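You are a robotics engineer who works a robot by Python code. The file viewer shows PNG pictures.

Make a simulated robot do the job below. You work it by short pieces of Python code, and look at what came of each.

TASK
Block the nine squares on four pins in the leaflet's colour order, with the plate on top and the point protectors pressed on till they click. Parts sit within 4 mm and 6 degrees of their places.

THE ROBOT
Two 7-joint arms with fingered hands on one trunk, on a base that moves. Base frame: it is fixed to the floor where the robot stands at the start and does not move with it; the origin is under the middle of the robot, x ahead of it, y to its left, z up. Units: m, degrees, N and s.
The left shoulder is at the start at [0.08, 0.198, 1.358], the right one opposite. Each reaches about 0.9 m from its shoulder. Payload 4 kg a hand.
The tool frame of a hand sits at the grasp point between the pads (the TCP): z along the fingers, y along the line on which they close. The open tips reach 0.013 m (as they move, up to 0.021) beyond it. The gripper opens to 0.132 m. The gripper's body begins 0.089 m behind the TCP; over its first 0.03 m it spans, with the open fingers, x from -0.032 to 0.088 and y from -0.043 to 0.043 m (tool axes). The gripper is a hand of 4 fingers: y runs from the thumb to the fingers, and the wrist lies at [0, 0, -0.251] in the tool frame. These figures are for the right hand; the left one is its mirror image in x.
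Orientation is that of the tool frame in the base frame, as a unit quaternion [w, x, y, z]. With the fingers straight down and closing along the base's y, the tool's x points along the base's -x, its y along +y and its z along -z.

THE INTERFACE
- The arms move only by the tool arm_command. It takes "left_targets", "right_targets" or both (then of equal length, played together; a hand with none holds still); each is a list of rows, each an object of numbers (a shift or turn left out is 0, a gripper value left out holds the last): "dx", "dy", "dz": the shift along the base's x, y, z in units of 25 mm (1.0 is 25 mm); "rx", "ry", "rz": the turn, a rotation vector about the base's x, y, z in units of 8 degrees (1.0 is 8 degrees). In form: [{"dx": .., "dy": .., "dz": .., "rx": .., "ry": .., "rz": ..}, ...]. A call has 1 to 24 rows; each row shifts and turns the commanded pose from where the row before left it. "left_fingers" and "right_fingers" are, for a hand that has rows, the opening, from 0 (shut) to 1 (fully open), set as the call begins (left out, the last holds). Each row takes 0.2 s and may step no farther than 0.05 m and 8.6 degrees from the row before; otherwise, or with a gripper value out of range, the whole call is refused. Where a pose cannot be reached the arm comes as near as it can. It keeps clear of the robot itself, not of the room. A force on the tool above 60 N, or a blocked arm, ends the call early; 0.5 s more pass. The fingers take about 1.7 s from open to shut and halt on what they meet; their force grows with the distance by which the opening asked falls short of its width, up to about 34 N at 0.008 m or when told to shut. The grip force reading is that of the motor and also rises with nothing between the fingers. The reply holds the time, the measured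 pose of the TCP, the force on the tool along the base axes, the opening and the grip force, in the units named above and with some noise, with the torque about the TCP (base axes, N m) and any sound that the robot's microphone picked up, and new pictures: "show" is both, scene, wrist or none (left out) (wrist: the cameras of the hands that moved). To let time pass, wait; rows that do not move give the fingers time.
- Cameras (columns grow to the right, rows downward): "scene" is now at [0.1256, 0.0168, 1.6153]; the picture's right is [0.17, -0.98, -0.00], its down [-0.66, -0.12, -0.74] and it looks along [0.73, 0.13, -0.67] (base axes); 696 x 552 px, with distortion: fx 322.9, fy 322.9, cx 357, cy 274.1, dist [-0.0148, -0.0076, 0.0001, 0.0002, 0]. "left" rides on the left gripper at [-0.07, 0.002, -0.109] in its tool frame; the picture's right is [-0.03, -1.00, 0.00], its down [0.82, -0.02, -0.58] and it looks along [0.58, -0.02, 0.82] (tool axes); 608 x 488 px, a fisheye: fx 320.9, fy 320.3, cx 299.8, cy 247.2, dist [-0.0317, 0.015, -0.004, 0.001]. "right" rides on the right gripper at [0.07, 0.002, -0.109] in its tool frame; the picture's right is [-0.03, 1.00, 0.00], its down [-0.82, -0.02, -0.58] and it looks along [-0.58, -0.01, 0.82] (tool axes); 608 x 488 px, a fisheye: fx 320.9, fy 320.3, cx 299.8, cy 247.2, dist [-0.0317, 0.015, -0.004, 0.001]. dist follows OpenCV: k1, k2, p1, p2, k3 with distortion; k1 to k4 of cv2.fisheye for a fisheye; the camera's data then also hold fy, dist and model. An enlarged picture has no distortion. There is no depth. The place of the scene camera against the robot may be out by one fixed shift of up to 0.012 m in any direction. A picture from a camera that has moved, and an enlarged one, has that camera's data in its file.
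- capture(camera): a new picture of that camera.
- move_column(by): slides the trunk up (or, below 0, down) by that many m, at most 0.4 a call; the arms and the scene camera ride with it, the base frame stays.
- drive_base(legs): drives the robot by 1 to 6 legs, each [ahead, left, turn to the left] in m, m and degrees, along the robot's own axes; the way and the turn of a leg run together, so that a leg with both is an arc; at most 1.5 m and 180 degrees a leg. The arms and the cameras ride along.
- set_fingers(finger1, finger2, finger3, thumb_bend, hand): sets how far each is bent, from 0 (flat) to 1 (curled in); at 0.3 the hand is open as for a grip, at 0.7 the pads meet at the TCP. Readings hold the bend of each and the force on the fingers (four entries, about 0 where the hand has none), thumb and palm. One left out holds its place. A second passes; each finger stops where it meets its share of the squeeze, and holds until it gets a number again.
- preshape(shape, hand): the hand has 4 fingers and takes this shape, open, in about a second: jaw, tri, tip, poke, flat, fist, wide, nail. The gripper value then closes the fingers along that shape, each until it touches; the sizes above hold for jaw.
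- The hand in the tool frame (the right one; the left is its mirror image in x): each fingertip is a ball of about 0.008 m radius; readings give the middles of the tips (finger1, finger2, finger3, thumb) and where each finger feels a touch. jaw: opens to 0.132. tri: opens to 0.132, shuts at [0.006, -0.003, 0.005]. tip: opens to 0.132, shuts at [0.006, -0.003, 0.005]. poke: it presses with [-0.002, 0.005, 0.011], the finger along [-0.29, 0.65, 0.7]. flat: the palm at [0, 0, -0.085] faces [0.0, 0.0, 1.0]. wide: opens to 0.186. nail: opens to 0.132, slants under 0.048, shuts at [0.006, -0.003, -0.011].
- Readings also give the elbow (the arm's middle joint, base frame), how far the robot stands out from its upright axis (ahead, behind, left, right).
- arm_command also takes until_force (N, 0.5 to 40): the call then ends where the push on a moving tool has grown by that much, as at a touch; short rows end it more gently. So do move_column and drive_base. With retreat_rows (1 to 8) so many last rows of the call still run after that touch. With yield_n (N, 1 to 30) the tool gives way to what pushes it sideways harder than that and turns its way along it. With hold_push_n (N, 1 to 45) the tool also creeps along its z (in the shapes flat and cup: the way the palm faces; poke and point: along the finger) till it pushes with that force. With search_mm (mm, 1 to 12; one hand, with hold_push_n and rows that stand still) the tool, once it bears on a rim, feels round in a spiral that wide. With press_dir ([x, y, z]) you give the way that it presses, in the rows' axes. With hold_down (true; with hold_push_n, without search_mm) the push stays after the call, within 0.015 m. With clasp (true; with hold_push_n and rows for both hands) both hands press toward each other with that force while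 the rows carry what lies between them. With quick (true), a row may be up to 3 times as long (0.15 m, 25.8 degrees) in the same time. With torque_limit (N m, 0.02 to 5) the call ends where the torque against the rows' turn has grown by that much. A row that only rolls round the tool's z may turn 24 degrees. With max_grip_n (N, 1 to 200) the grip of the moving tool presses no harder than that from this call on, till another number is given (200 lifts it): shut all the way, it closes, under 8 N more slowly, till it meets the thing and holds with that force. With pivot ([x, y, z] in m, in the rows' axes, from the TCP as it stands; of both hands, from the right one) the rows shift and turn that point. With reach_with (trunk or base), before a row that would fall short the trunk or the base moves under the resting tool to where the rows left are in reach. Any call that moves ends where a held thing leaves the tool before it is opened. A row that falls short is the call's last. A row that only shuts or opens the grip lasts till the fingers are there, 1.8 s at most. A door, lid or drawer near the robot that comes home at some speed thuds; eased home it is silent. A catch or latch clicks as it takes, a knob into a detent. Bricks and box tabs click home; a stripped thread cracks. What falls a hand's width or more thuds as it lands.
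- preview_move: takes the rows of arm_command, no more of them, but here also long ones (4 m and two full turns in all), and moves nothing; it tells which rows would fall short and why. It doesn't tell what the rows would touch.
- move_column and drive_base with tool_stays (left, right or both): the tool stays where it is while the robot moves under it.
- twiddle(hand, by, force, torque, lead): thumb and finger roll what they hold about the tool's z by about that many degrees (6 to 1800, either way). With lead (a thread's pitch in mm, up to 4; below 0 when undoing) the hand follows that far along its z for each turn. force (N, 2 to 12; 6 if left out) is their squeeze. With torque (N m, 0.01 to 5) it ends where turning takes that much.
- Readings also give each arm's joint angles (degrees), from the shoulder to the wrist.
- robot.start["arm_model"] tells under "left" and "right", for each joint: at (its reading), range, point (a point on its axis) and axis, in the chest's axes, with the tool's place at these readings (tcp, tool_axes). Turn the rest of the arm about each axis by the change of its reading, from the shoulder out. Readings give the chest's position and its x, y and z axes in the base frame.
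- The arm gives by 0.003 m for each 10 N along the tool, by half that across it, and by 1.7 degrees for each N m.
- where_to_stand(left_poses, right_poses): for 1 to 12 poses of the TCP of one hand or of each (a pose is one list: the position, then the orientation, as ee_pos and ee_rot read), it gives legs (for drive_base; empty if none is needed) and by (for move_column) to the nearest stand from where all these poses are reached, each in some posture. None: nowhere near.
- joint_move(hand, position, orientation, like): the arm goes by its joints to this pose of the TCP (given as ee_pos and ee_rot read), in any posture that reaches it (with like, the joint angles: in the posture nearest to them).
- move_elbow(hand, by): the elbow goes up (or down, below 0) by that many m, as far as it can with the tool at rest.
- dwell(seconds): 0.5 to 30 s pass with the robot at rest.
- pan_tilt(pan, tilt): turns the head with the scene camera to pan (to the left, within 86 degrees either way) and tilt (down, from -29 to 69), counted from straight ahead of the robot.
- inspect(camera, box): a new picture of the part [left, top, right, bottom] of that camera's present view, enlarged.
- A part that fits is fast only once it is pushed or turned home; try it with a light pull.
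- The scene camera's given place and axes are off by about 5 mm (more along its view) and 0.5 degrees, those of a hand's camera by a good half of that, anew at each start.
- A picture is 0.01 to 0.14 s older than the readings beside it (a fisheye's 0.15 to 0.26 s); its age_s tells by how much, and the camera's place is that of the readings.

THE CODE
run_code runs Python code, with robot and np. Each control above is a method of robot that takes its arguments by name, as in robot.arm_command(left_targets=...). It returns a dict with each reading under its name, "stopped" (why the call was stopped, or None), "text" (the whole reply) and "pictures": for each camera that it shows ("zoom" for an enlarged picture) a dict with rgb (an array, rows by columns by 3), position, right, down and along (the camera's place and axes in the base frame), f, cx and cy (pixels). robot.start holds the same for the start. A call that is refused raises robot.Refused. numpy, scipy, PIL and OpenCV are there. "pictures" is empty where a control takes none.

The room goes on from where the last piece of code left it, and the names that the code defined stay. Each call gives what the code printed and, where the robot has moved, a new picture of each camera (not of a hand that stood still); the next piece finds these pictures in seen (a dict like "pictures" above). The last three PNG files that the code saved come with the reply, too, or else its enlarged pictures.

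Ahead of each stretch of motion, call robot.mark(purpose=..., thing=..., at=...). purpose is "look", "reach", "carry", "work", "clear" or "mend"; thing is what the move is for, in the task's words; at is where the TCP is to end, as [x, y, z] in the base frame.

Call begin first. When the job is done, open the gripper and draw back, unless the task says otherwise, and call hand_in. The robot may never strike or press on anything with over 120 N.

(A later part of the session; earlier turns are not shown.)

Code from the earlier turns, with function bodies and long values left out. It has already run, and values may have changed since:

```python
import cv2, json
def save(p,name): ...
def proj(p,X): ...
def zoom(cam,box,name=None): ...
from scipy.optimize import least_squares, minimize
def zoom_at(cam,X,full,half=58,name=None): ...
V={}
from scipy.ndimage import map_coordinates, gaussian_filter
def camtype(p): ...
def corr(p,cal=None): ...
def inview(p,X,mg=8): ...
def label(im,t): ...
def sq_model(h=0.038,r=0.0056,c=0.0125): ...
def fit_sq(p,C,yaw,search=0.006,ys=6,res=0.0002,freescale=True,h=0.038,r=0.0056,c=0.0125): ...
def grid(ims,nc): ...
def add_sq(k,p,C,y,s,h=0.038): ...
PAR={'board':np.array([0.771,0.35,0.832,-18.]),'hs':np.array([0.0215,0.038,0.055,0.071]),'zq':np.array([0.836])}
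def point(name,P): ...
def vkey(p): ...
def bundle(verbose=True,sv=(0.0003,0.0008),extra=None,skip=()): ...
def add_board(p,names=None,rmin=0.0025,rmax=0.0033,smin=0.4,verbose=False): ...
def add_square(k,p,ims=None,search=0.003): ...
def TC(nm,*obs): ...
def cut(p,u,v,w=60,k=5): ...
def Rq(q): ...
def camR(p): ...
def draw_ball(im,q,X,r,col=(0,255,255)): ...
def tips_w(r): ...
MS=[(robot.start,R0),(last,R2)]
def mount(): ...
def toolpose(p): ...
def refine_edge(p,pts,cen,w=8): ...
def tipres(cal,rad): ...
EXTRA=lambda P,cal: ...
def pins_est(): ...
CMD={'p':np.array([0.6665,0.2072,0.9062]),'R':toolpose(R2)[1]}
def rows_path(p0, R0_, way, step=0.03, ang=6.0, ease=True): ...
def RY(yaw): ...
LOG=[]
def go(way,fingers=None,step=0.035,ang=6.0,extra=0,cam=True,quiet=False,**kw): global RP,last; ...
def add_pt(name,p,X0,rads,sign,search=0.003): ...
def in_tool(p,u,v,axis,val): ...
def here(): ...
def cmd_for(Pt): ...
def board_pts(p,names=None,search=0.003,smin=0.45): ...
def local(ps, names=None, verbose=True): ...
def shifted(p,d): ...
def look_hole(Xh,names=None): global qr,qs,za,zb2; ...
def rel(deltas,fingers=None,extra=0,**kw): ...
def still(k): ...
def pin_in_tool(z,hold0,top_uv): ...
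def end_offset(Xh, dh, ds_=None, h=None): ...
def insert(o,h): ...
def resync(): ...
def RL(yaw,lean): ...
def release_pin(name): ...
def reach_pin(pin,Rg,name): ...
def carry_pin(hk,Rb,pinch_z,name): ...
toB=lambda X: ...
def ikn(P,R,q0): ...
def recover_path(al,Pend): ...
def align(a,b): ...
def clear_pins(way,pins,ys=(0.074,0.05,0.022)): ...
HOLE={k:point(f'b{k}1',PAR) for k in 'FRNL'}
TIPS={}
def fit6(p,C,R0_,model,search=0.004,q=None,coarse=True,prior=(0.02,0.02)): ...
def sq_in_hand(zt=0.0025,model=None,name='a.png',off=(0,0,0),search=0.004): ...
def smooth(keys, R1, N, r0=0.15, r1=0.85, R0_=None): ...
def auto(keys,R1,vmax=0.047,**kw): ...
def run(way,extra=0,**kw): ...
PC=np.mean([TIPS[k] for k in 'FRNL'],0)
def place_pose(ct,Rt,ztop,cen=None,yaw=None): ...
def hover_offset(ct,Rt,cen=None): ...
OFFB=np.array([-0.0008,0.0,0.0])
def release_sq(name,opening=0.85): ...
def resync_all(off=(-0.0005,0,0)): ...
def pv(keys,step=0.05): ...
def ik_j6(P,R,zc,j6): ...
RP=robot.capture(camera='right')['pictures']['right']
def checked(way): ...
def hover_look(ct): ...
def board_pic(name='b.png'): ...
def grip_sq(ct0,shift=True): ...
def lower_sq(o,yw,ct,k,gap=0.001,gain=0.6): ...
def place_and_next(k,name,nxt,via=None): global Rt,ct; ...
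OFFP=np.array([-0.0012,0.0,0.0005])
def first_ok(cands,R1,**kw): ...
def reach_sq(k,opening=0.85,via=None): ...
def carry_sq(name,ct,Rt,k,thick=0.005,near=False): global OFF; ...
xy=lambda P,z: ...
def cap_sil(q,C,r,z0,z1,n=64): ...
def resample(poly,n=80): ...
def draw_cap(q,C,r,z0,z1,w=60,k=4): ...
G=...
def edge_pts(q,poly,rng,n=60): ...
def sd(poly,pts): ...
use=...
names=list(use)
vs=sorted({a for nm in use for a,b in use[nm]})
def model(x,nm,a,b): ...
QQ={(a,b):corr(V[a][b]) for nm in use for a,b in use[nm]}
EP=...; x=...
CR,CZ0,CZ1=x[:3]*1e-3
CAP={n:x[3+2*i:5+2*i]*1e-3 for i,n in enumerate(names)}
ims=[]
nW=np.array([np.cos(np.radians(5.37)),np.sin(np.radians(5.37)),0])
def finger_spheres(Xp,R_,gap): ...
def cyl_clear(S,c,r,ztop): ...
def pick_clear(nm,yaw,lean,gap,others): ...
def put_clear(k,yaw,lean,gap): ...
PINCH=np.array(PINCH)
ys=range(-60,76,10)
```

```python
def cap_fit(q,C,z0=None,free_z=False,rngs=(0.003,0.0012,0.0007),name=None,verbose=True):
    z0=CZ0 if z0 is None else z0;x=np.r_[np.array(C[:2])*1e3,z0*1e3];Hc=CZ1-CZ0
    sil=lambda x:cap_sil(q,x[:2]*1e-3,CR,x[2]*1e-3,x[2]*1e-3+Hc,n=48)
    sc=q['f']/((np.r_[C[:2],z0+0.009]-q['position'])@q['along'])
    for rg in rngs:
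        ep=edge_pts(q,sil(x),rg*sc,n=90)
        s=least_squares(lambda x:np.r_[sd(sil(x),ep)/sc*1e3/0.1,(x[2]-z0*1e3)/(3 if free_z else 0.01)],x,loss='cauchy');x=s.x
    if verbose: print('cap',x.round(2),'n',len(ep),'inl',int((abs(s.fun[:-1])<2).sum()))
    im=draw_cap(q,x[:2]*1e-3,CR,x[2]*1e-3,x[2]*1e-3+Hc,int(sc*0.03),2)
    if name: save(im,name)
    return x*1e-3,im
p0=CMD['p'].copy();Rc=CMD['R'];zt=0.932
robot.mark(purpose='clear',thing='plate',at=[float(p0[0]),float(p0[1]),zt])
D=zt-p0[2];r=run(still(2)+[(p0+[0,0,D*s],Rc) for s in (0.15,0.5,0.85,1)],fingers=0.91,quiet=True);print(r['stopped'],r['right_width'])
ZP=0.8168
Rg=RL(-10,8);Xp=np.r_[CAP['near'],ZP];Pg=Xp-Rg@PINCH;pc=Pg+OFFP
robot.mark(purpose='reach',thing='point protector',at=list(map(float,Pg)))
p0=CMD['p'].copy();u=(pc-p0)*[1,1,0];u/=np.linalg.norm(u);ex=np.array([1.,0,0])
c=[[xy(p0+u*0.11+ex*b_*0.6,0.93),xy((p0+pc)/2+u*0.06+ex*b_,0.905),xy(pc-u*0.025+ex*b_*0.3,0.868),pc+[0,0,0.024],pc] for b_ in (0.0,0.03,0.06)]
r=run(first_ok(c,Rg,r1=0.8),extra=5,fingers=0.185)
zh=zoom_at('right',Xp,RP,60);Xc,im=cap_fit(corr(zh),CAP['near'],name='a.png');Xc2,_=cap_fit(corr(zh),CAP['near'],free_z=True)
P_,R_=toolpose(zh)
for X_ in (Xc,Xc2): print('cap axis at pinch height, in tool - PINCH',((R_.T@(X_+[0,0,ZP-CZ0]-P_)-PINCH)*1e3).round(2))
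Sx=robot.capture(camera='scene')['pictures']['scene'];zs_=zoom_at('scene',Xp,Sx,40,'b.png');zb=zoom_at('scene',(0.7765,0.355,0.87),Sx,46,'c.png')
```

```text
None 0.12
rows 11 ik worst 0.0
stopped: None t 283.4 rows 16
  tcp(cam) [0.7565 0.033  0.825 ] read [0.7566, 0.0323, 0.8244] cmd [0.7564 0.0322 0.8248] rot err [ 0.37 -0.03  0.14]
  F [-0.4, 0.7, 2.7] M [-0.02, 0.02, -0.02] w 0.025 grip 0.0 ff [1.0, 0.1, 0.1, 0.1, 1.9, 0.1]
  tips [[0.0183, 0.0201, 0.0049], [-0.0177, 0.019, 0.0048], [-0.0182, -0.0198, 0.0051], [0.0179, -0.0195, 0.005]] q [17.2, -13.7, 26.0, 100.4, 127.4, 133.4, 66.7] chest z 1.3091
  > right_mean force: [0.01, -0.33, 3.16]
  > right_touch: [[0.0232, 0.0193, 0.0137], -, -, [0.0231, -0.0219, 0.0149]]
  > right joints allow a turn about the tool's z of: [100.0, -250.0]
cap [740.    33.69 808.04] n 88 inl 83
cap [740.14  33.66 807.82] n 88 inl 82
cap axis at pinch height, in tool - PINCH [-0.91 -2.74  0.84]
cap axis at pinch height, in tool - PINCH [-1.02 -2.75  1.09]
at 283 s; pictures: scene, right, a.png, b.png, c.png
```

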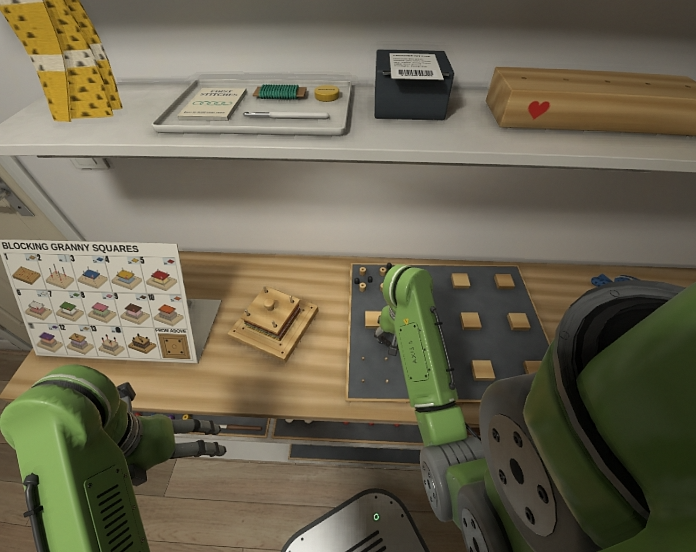

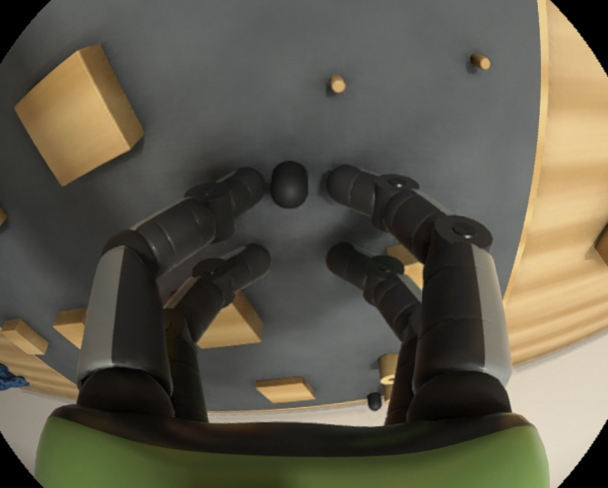

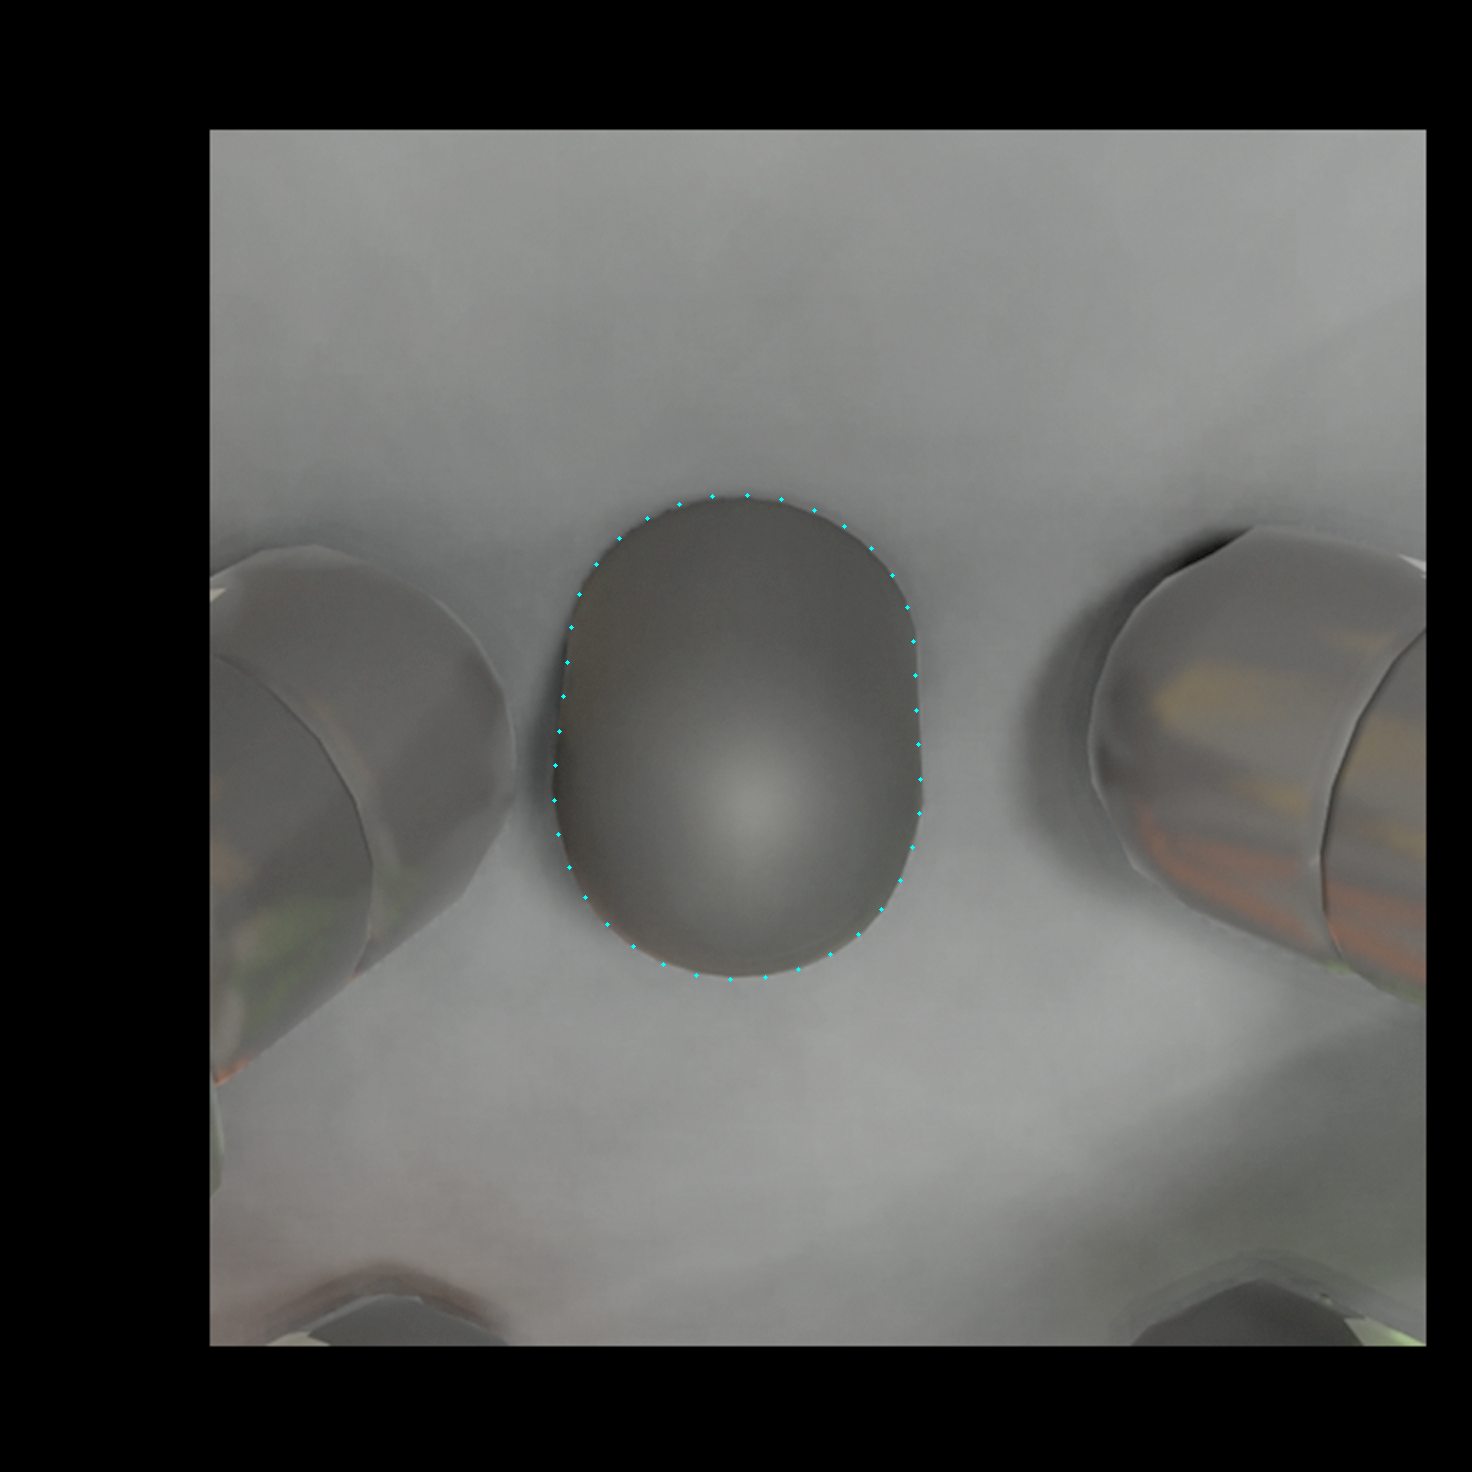

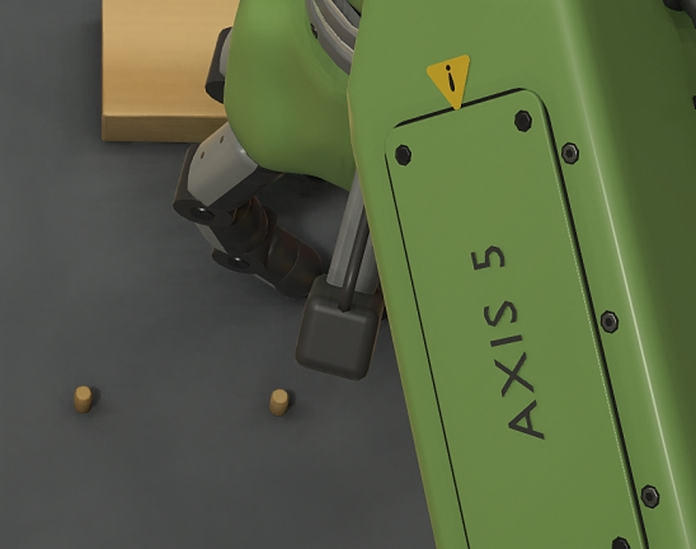

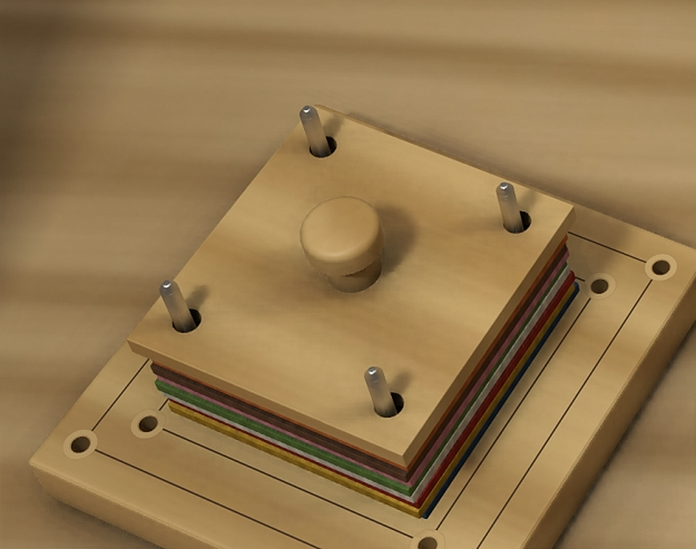

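```python
def cap_fit(q,C,z0=None,free_z=False,rngs=(0.003,0.0012,0.0007),name=None,verbose=True):
    z0=CZ0 if z0 is None else z0;x=np.r_[np.array(C[:2])*1e3,z0*1e3];Hc=CZ1-CZ0
    sil=lambda x:cap_sil(q,x[:2]*1e-3,CR,x[2]*1e-3,x[2]*1e-3+Hc,n=48)
    sc=q['f']/((np.r_[C[:2],z0+0.009]-q['position'])@q['along'])
    for rg in rngs:
        ep=edge_pts(q,sil(x),rg*sc,n=90)
        s=least_squares(lambda x:np.r_[sd(sil(x),ep)/sc*1e3/0.1,(x[2]-z0*1e3)/(3 if free_z else 0.01)],x,loss='cauchy');x=s.x
    if verbose: print('cap',x.round(2),'n',len(ep),'inl',int((abs(s.fun[:-1])<2).sum()))
    im=(255*(q['rgb']/255.)**0.6).astype(np.uint8)
    for a,b in resample(sil(x),50)[0]: cv2.circle(im,(int(round(a)),int(round(b))),1,(0,255,255),-1)
    if name: save(im,name)
    return x*1e-3,im
def cap_in_hand(name='a.png'):
    P_,R_=here();Xp=P_+R_@PINCH
    zh=zoom_at('right',Xp,RP,60);P_,R_=toolpose(zh);Xp=P_+R_@PINCH
    Xc,im=cap_fit(corr(zh),Xp,z0=Xp[2]-0.0097,free_z=True,name=name)
    print('cap base minus pinch, world mm',((Xc-Xp)*1e3).round(2),'along tool y',round((Xc-Xp)@R_[:,1]*1e3,2),'along heading',round((Xc-Xp)@np.cross(R_[:,1],[0,0,1])*1e3,2))
    return Xc-Xp,zh
d=here()[1]@np.array([-0.0008,-0.0026,0]);d[2]=0.0012
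r=go([(CMD['p']+d*[0.3,0.3,1],CMD['R']),(CMD['p']+d,CMD['R'])],extra=2)
dc,zh=cap_in_hand()
```

```text
stopped: None t 284.5 rows 4
  tcp(cam) [0.7586 0.0295 0.8262] read [0.7556, 0.0287, 0.828] cmd [0.7568 0.0295 0.826 ] rot err [ 0.33 -0.    0.11]
  F [-0.4, 0.3, -0.2] M [-0.02, -0.03, 0.0] w 0.023 grip 0.0 ff [0.1, 0.1, 0.1, 0.0, 0.1, 0.0]
  tips [[0.0183, 0.0201, 0.0049], [-0.0177, 0.019, 0.0048], [-0.0182, -0.0198, 0.0051], [0.0183, -0.0202, 0.0061]] q [17.6, -14.0, 26.3, 100.7, 127.3, 133.6, 66.1] chest z 1.3091
  > right_mean force: [0.38, -0.21, -0.01]
  > right joints allow a turn about the tool's z of: [110.0, -250.0]
cap [742.35  33.07 808.37] n 87 inl 81
cap base minus pinch, world mm [  0.85   0.02 -10.34] along tool y 0.1 along heading 0.83
at 284 s; pictures: scene, right, a.png
```

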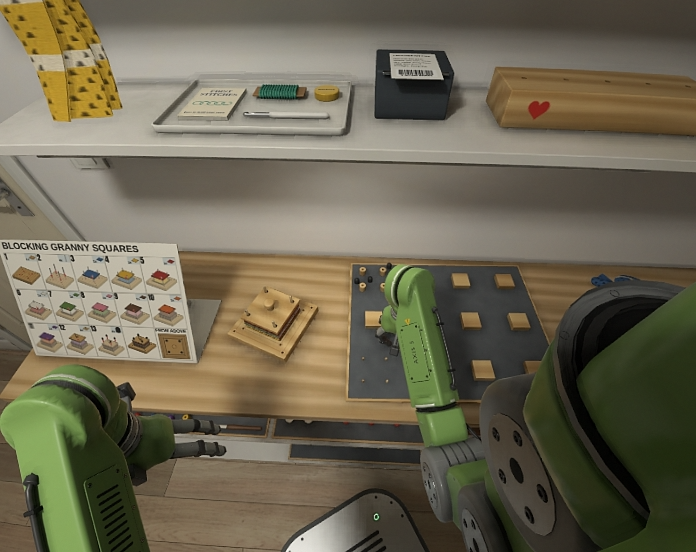

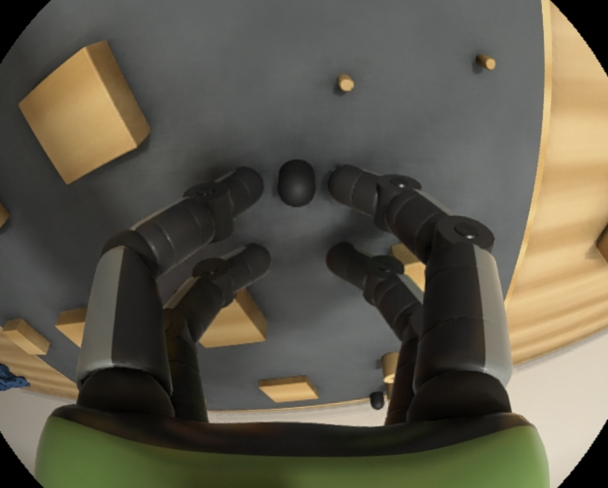

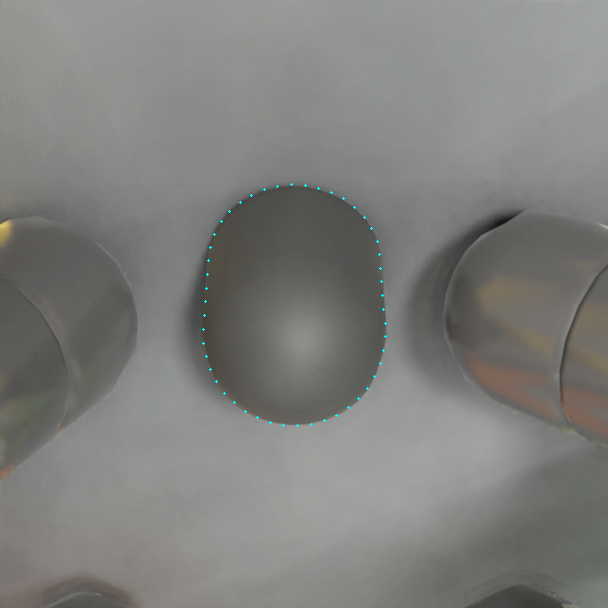

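```python
r=go([(CMD['p']+[0.0007,-0.0001,-0.0004],CMD['R'])],quiet=True)
r=go([],fingers=0.0,extra=4,max_grip_n=14)
dc,zh=cap_in_hand()
```

```text
stopped: None t 286.5 rows 4
  tcp(cam) [0.7588 0.0302 0.8252] read [0.7572, 0.03, 0.8256] cmd [0.7575 0.0294 0.8256] rot err [ 0.43 -0.05  0.16]
  F [1.0, -0.2, 0.1] M [-0.01, 0.01, 0.01] w 0.0043 grip 14.3 ff [13.3, 0.0, 0.0, 0.1, 13.2, 0.0]
  tips [[0.0181, 0.0148, 0.0048], [-0.0185, 0.0043, 0.0039], [-0.0178, -0.0059, 0.0045], [0.0192, -0.0108, 0.0049]] q [17.8, -13.7, 26.3, 100.4, 127.3, 133.6, 66.0] chest z 1.3091
  > right_mean force: [0.12, -0.18, -0.01]
  > right_touch: [[0.0179, 0.0085, 0.0054], -, -, [0.0178, -0.0066, 0.0043]]
  > right joints allow a turn about the tool's z of: [110.0, -250.0]
cap [741.3   35.14 807.33] n 88 inl 60
cap base minus pinch, world mm [ -0.42   1.46 -10.41] along tool y 1.29 along heading -0.66
at 287 s; pictures: scene, right, a.png
```

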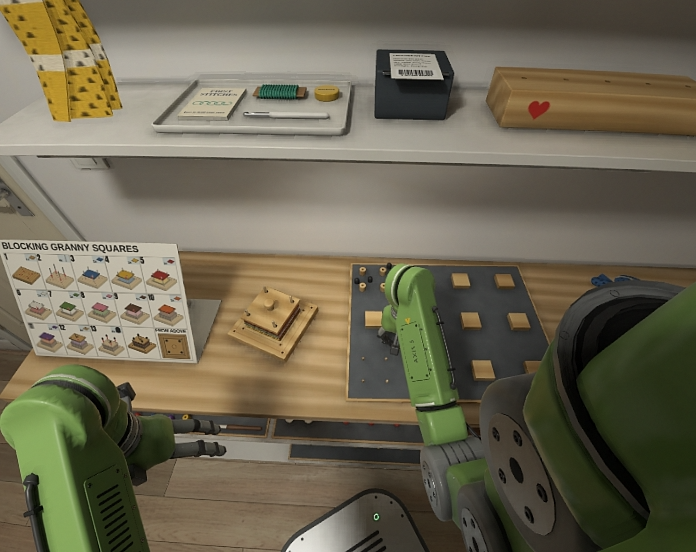

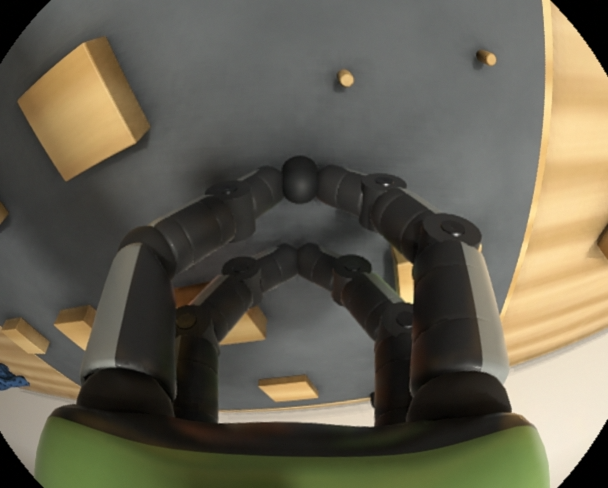

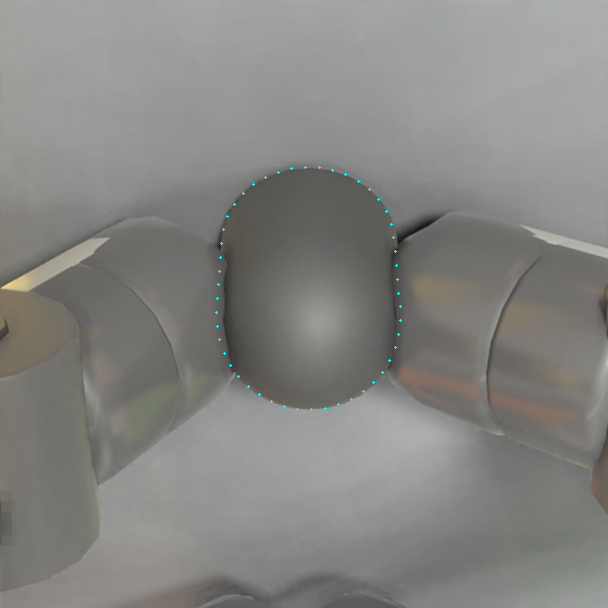

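```python
qb=shifted(zb,local([zb]))
ims=[]
for k in TIPS:
    u_,v_=proj(qb,TIPS[k])[0];im=cut(qb,int(u_),int(v_),25,8)
    cv2.drawMarker(im,(int((u_-int(u_)+25.5)*8),int((v_-int(v_)+25.5)*8)),(255,0,0),cv2.MARKER_CROSS,14,1);ims.append(im)
save(grid(ims,2),'c.png')
def carry_cap(k,dc,yaw,lean,bs=(0.0,0.03,0.06),up=0.016,gap=0.004):
    Rc=CMD['R'];Rb=RL(yaw,lean);cb=PINCH+Rc.T@dc
    pb=TIPS[k]+[0,0,gap]-Rb@cb+OFFB
    robot.mark(purpose='carry',thing='point protector',at=list(map(float,pb)))
    p0=CMD['p'].copy();u=(pb-p0)*[1,1,0];L=np.linalg.norm(u);u/=L;zc=pb[2]+0.012
    c=[[p0+[0,0,up],xy(p0+u*0.03+ex*b_*0.4,p0[2]+up+0.03),xy(p0+u*L*0.42+ex*b_,zc-0.008),xy(pb-u*L*0.33+ex*b_*0.6,zc),xy(pb-u*0.015,zc),pb] for b_ in bs]
    return run(first_ok(c,Rb,vmax=0.04),extra=6)
r=carry_cap('R',dc,-18,8)
dc,zh=cap_in_hand()
Sx=robot.capture(camera='scene')['pictures']['scene'];zs_=zoom_at('scene',TIPS['R'],Sx,40,'b.png')
```

```text
local ['R2', 'R3', 'L2', 'L3'] [-0.33  0.44  0.07] rms 0.018 r 3.01
rows 12 ik worst 0.0
stopped: None t 290.2 rows 18
  tcp(cam) [0.8179 0.2982 0.9202] read [0.8175, 0.2986, 0.9194] cmd [0.817  0.2983 0.9194] rot err [ 0.16 -0.05  0.3 ]
  F [0.3, -0.1, 0.1] M [-0.03, -0.02, 0.0] w 0.0046 grip 14.1 ff [13.1, 0.0, 0.1, 0.0, 13.2, 0.0]
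  tips [[0.0181, 0.0148, 0.0048], [-0.0185, 0.0043, 0.0039], [-0.0178, -0.0059, 0.0045], [0.0192, -0.0108, 0.0049]] q [-10.2, 30.7, 15.5, 68.8, 115.7, 143.7, 92.6] chest z 1.308
  > right_mean force: [0.26, 0.09, -0.14]
  > right_touch: [[0.0177, 0.0095, 0.0057], -, -, [0.0181, -0.0054, 0.0045]]
  > right joints allow a turn about the tool's z of: [80.0, -290.0]
cap [801.51 305.21 901.88] n 86 inl 62
cap base minus pinch, world mm [  0.06   1.17 -10.78] along tool y 1.11 along heading -0.3
at 290 s; pictures: scene, right, c.png, a.png, b.png
```

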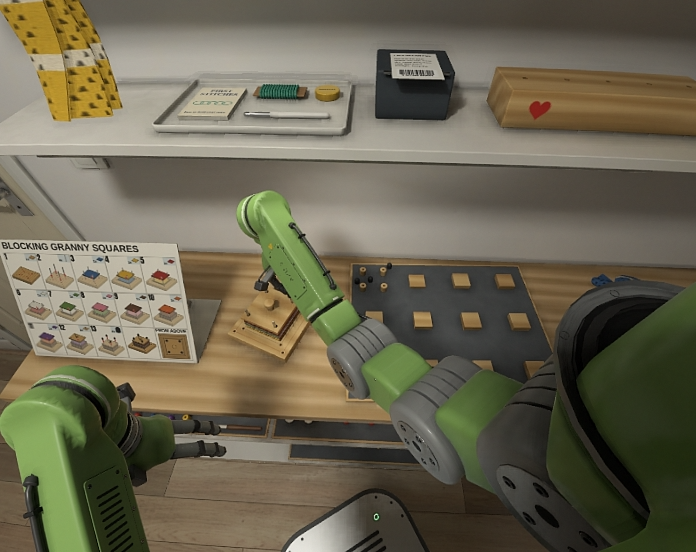

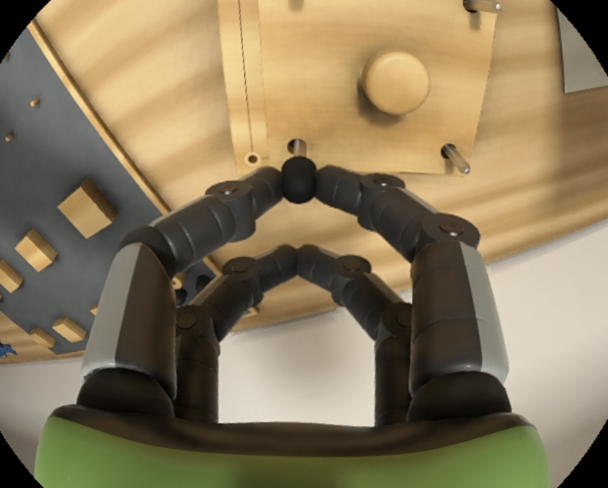

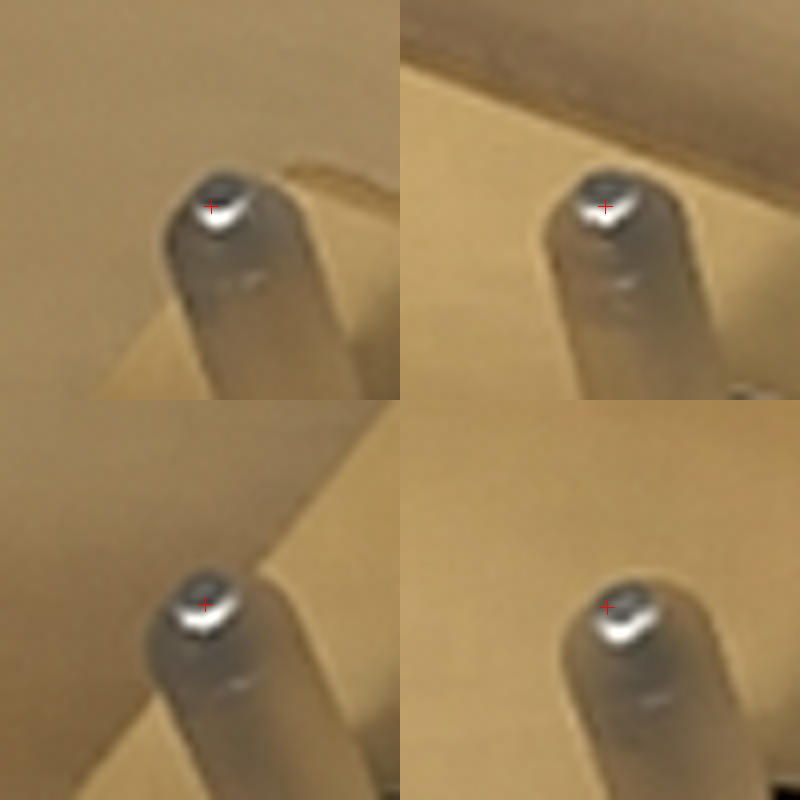

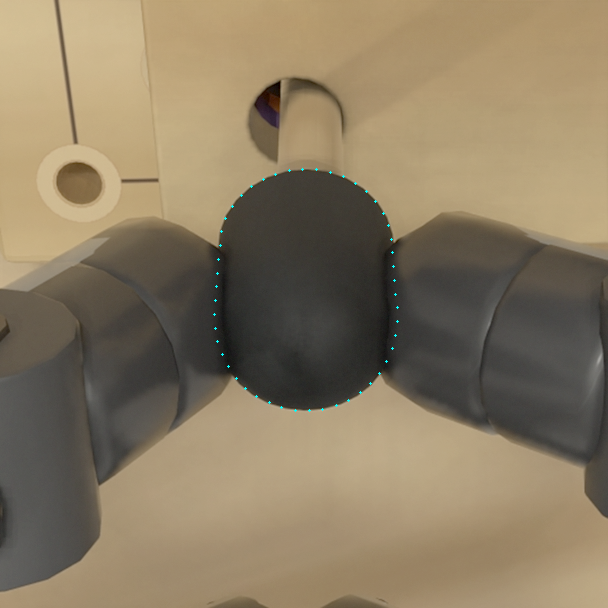

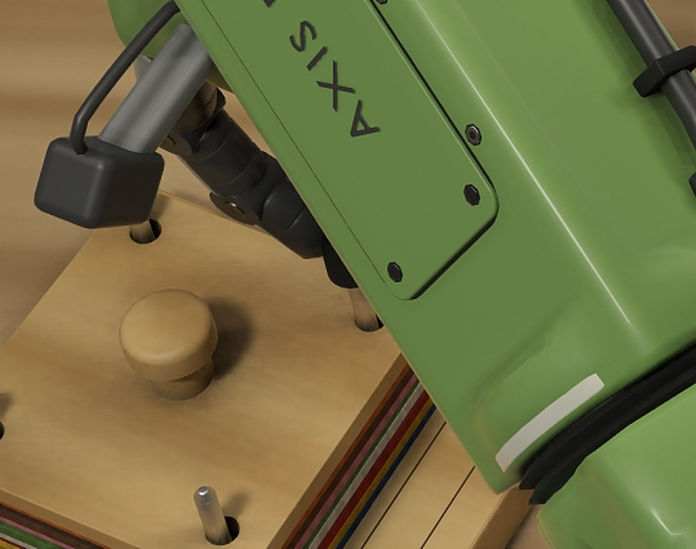

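```python
def pin_lines(q,k,z0=0.8785,z1=0.894):
    out=[]
    for z in np.linspace(z0,z1,12):
        a=(z-0.8253)/(0.8975-0.8253);C=np.r_[np.array(HOLE[k][:2])*(1-a)+TIPS[k][:2]*a,z];v=np.cross(C-q['position'],[0,0,1.]);v/=np.linalg.norm(v)
        out+=[proj(q,C+v*0.003)[0],proj(q,C-v*0.003)[0]]
    return np.array(out)
def overlay(q,k,Xc,w,s):
    u,v=proj(q,TIPS[k])[0];u=int(u);v=int(v);im=cut(q,u,v,w,s);im=(255*(im/255.)**0.65).astype(np.uint8)
    f=lambda a,b:(int((a-(u-w)+0.5)*s),int((b-(v-w)+0.5)*s))
    for a,b in resample(cap_sil(q,Xc,CR,Xc[2],Xc[2]+CZ1-CZ0),50)[0]: cv2.circle(im,f(a,b),1,(0,255,255),-1)
    for a,b in pin_lines(q,k): cv2.circle(im,f(a,b),1,(255,0,0),-1)
    return cv2.resize(im,(600,600))
zw=zoom('right',[215,60,495,290]);dl=local([zw]);P_,R_=toolpose(zw)
print('same pose',np.array(zw['position'])-np.array(zh['position']))
Xc=P_+R_@PINCH+dc+dl;print('cap - tip',((Xc-TIPS['R'])*1e3).round(2))
qh=shifted(zh,dl+np.array(zw['position'])-np.array(zh['position']))
zs2=zoom_at('scene',(0.7765,0.355,0.87),Sx,50);ds=local([zs2]);qs=shifted(zs_,ds+np.array(zs2['position'])-np.array(zs_['position']))
save(np.hstack([overlay(qh,'R',Xc,200,2),overlay(qs,'R',Xc,75,4)]),'a.png')
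```

```text
local ['R3'] [-0.11  0.11 -0.08] rms 0.0 r 2.97
same pose [0. 0. 0.]
cap - tip [ 0.26 -0.33  4.31]
local ['N2', 'L2', 'L3'] [-0.37  0.62 -0.43] rms 0.015 r 3.01
at 290 s; pictures: a.png
```

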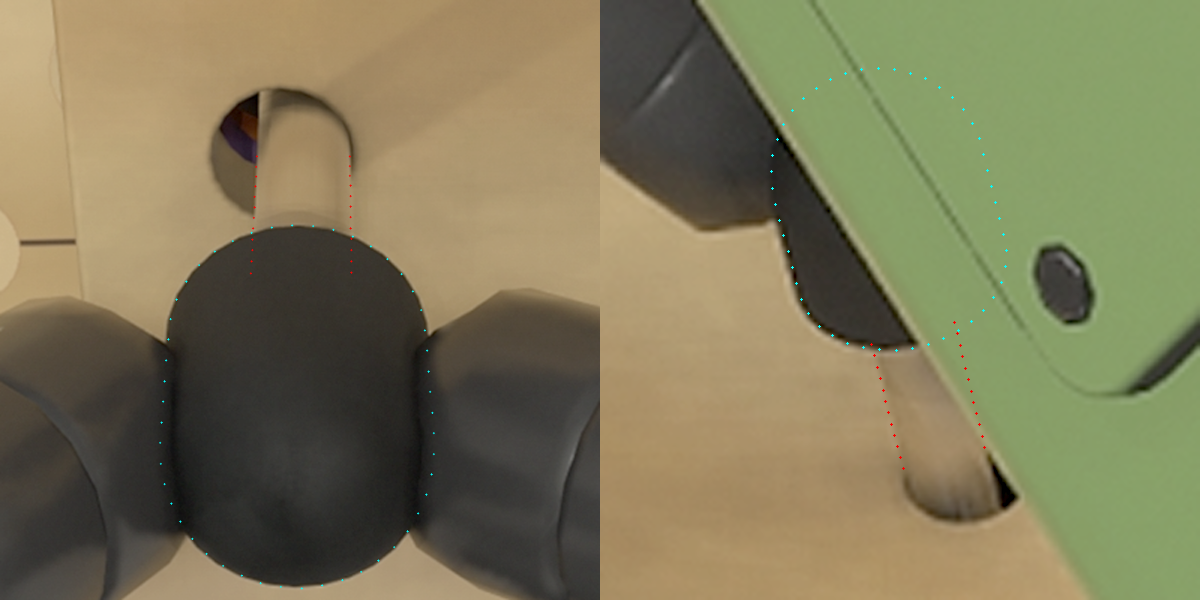

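```python
robot.mark(purpose='work',thing='point protector',at=[float(CMD['p'][0]),float(CMD['p'][1]),0.904])
r=rel([(-0.2,0.25,-2.5)]+[(0,0,-2.5)]*6,until_force=3)
if r['stopped']: resync()
dc,zh=cap_in_hand()
P_,R_=toolpose(zh);print('cap base below tip mm',((P_+R_@PINCH+dc-TIPS['R'])*1e3).round(2))
Sx=robot.capture(camera='scene')['pictures']['scene'];zs_=zoom_at('scene',TIPS['R'],Sx,40,'b.png')
```

```text
stopped: stopped in row 7 (right hand): the force on the tool changed by as much as was asked; the commanded pose now lies on the row's line, as far along as the tool got t 292.3 rows 7
  tcp(cam) [0.8174 0.2984 0.9056] read [0.8166, 0.2982, 0.906] cmd [0.8168 0.2985 0.9019] rot err [ 0.27 -0.05  0.27]
  F [-0.2, 0.2, 1.5] M [0.01, 0.01, 0.01] w 0.0046 grip 13.9 ff [13.6, 0.0, 0.0, 0.1, 13.5, 0.0]
  tips [[0.0181, 0.0148, 0.0048], [-0.0185, 0.0043, 0.0039], [-0.0178, -0.0059, 0.0045], [0.0192, -0.0108, 0.0049]] q [-10.2, 30.7, 13.4, 69.2, 118.5, 140.2, 95.5] chest z 1.308
  > right_touch: [[0.0184, 0.0092, 0.0048], -, -, [0.018, -0.0063, 0.0051]]
  > right joints allow a turn about the tool's z of: [70.0, -280.0]
  > heard: snap
  > stopped in row 7 (right hand): the force on the tool changed by as much as was asked; the commanded pose now lies on the row's line, as far along as the tool got
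  moved mm (cam) [ -0.5   0.2 -14.5] (read) [ -0.9  -0.4 -13.4]
resync: measured-cmd [ 0.2 -0.2  3.9]
cap [801.2  305.41 887.33] n 84 inl 57
cap base minus pinch, world mm [  0.25   1.19 -10.8 ] along tool y 1.16 along heading -0.12
cap base below tip mm [  0.06  -0.24 -10.17]
at 292 s; pictures: scene, right, a.png, b.png
```

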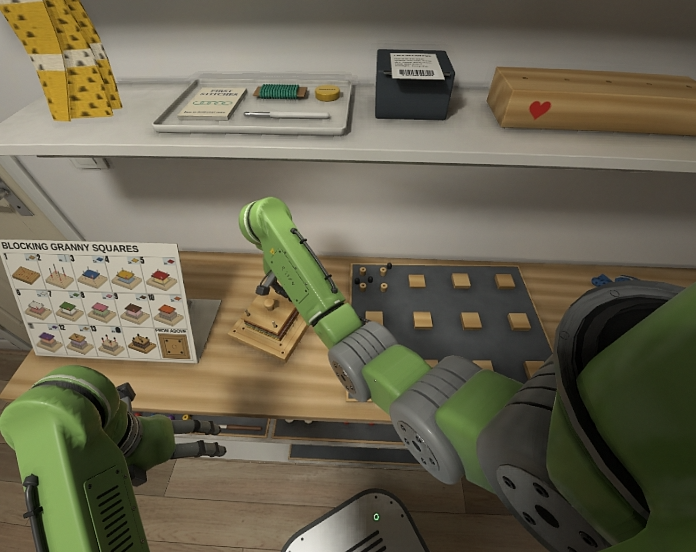

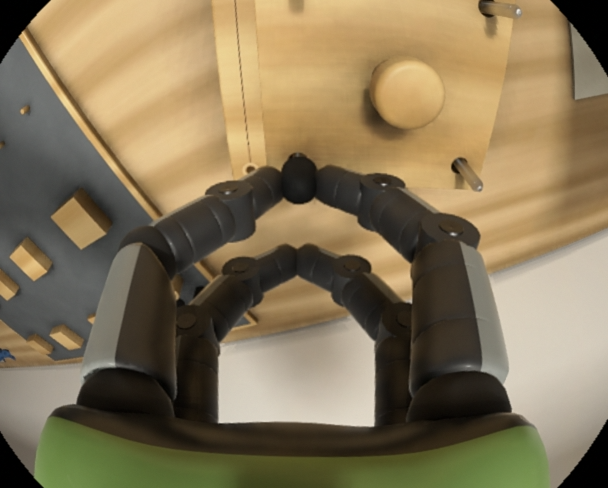

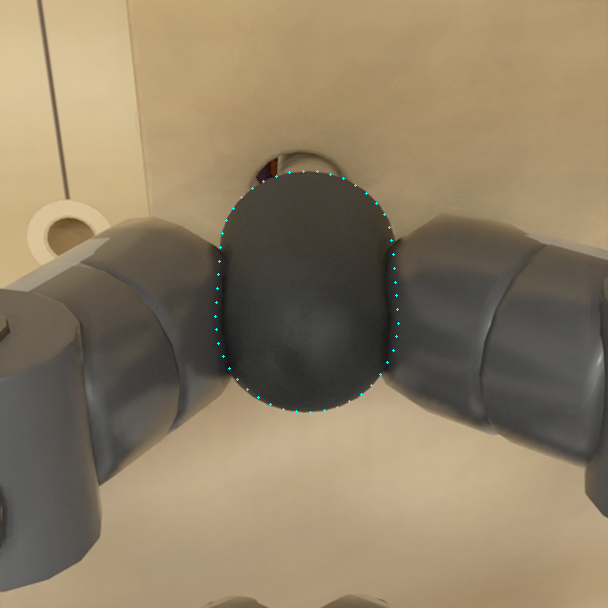

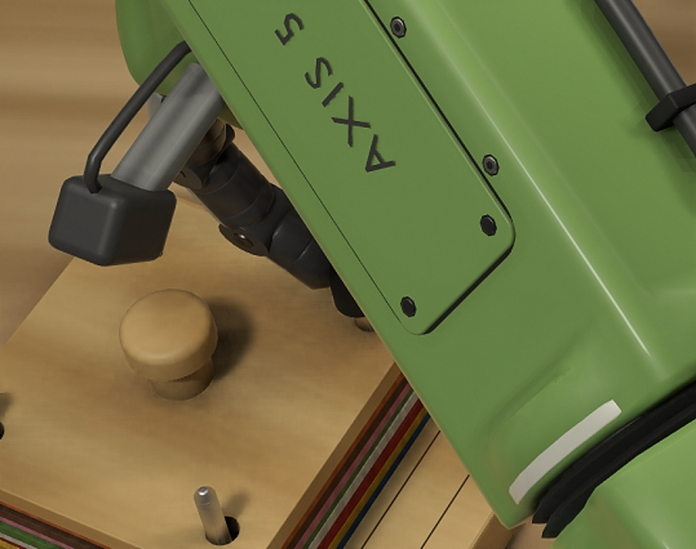

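```python
CMD['p'][2]=0.9050
r=rel([(0,0,-1.0)]*3,extra=2,quiet=True);print(r['stopped'],r['right_force'],r.get('right_mean force'),r['right_ee_pos'],[l for l in r['text'].split('\n') if 'heard' in l])
dc,zh=cap_in_hand('a.png')
r=rel([(0,0,2.0),(0,0,1.6),(0,0,0.9)],extra=2,quiet=True,until_force=None) if False else None
```

```text
moved mm (cam) [ 1.1  1.3 -0.2] (read) [ 2.   0.9 -0.1]
None [0.1, 0.4, 5.2] [0.18, -0.13, 4.92] [0.8186, 0.2991, 0.9059] []
cap [802.21 306.75 887.9 ] n 87 inl 60
cap base minus pinch, world mm [  0.13   1.25 -10.07] along tool y 1.17 along heading -0.26
at 293 s; pictures: scene, a.png
```

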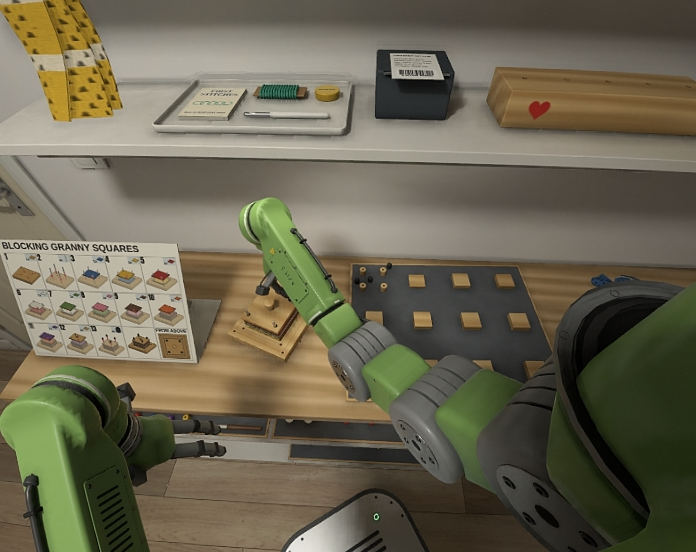

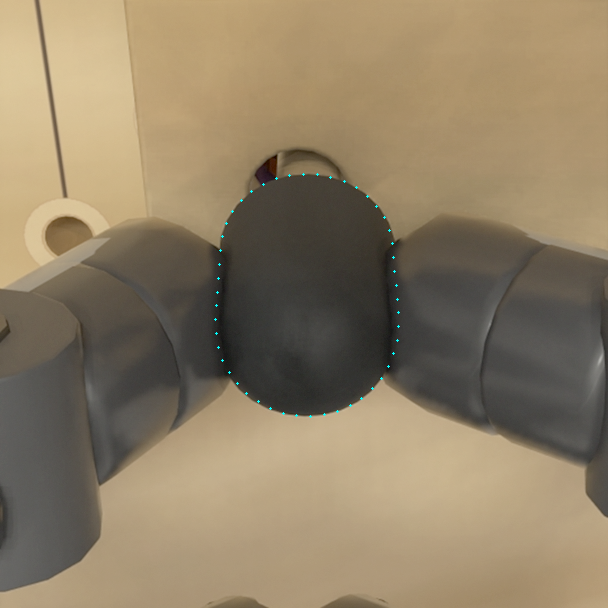

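```python
def heard(r): return [l for l in r['text'].split('\n') if 'heard' in l]
r=rel([(0,0,3.0),(0,0,2.0),(0,0,1.0)],extra=3,quiet=True);print(r['stopped'],r['right_force'],r.get('right_mean force'),r['right_ee_pos'],CMD['p'],heard(r))
dc,zh=cap_in_hand('a.png')
zw=zoom('right',[215,60,495,290]);dl=local([zw],['R3']);P_,R_=toolpose(zw);print('cap - tip',((P_+R_@PINCH+dc+dl-TIPS['R'])*1e3).round(2))
```

```text
moved mm (cam) [-1.  -0.2  3.3] (read) [-1.9  1.3  3.4]
None [-1.1, -0.2, -0.4] [-0.06, -0.2, -0.5] [0.8167, 0.3004, 0.9093] [0.8168 0.2985 0.908 ] []
cap [801.35 306.37 890.16] n 86 inl 59
cap base minus pinch, world mm [  0.27   1.13 -11.09] along tool y 1.12 along heading -0.08
local ['R3'] [-0.43 -0.31 -0.09] rms 0.001 r 2.89
cap - tip [-0.22  0.41 -7.43]
at 295 s; pictures: scene, right, a.png
```

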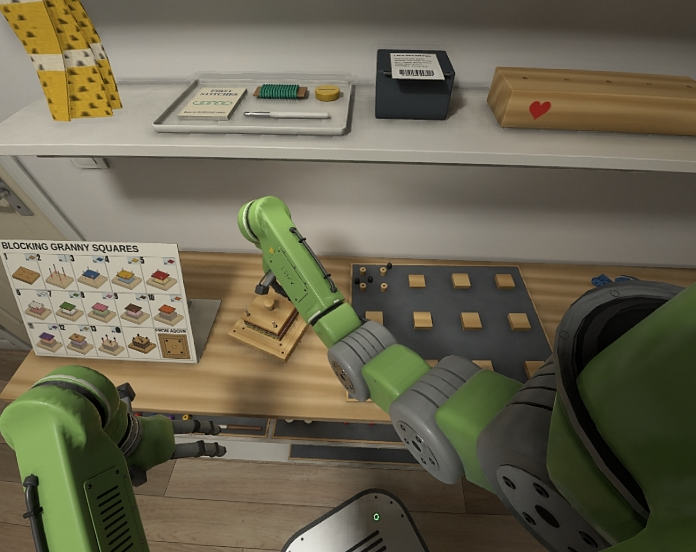

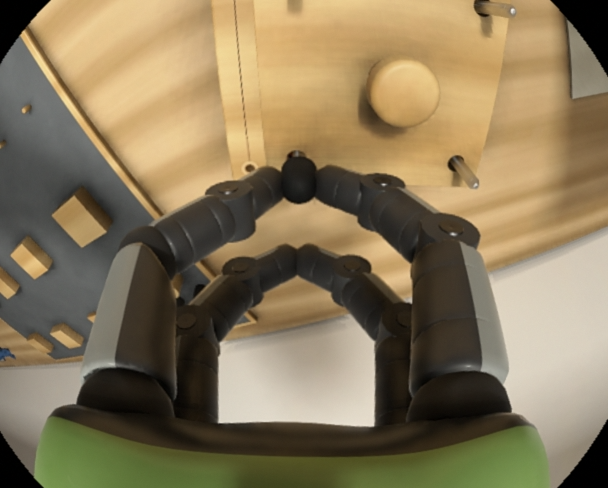

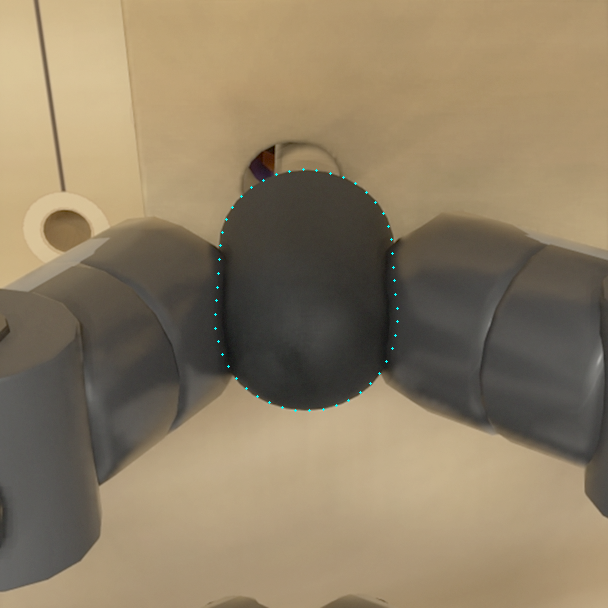

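```python
r=rel([(0,0,-2.5),(0,0,-2.0),(0,0,-1.5),(0,0,-1.5),(0,0,-1.0)],extra=2,quiet=True);print(r['stopped'],r['right_force'],r.get('right_mean force'),r['right_ee_pos'],CMD['p'],heard(r))
dc,zh=cap_in_hand('a.png')
zw=zoom('right',[215,60,495,290]);dl=local([zw],['R3']);P_,R_=toolpose(zw);print('cap - tip',((P_+R_@PINCH+dc+dl-TIPS['R'])*1e3).round(2))
print([ (r_['clock'],r_.get('right_mean force')) for r_,p_ in MS[-8:]])
```

```text
moved mm (cam) [-1.6  0.6 -4.5] (read) [ 0.6  0.5 -2.9]
None [0.8, -1.1, 8.8] [0.39, 0.12, 8.44] [0.8173, 0.3009, 0.9064] [0.8168 0.2985 0.8995] []
cap [799.91 307.11 887.34] n 89 inl 69
cap base minus pinch, world mm [ 0.39  1.19 -9.44] along tool y 1.19 along heading 0.01
Traceback (most recent call last):
  File "code122", line 3, in <module>
    zw=zoom('right',[215,60,495,290]);dl=local([zw],['R3']);P_,R_=toolpose(zw);print('cap - tip',((P_+R_@PINCH+dc+dl-TIPS['R'])*1e3).round(2))
                                         ~~~~~^^^^^^^^^^^^^
  File "code33", line 18, in local
    s=least_squares(f,np.zeros(3),loss='soft_l1')
  File "code33", line 17, in <lambda>
    f=lambda x: np.r_[np.concatenate([np.cross(X-(o+x),d)/0.0001 for (o,d),X in rays]),x/0.002]
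                      ~~~~~~~~~~~~~~^^^^^^^^^^^^^^^^^^^^^^^^^^^^^^^^^^^^^^^^^^^^^^^^^^
ValueError: need at least one array to concatenate
at 296 s; pictures: scene, right, a.png
```

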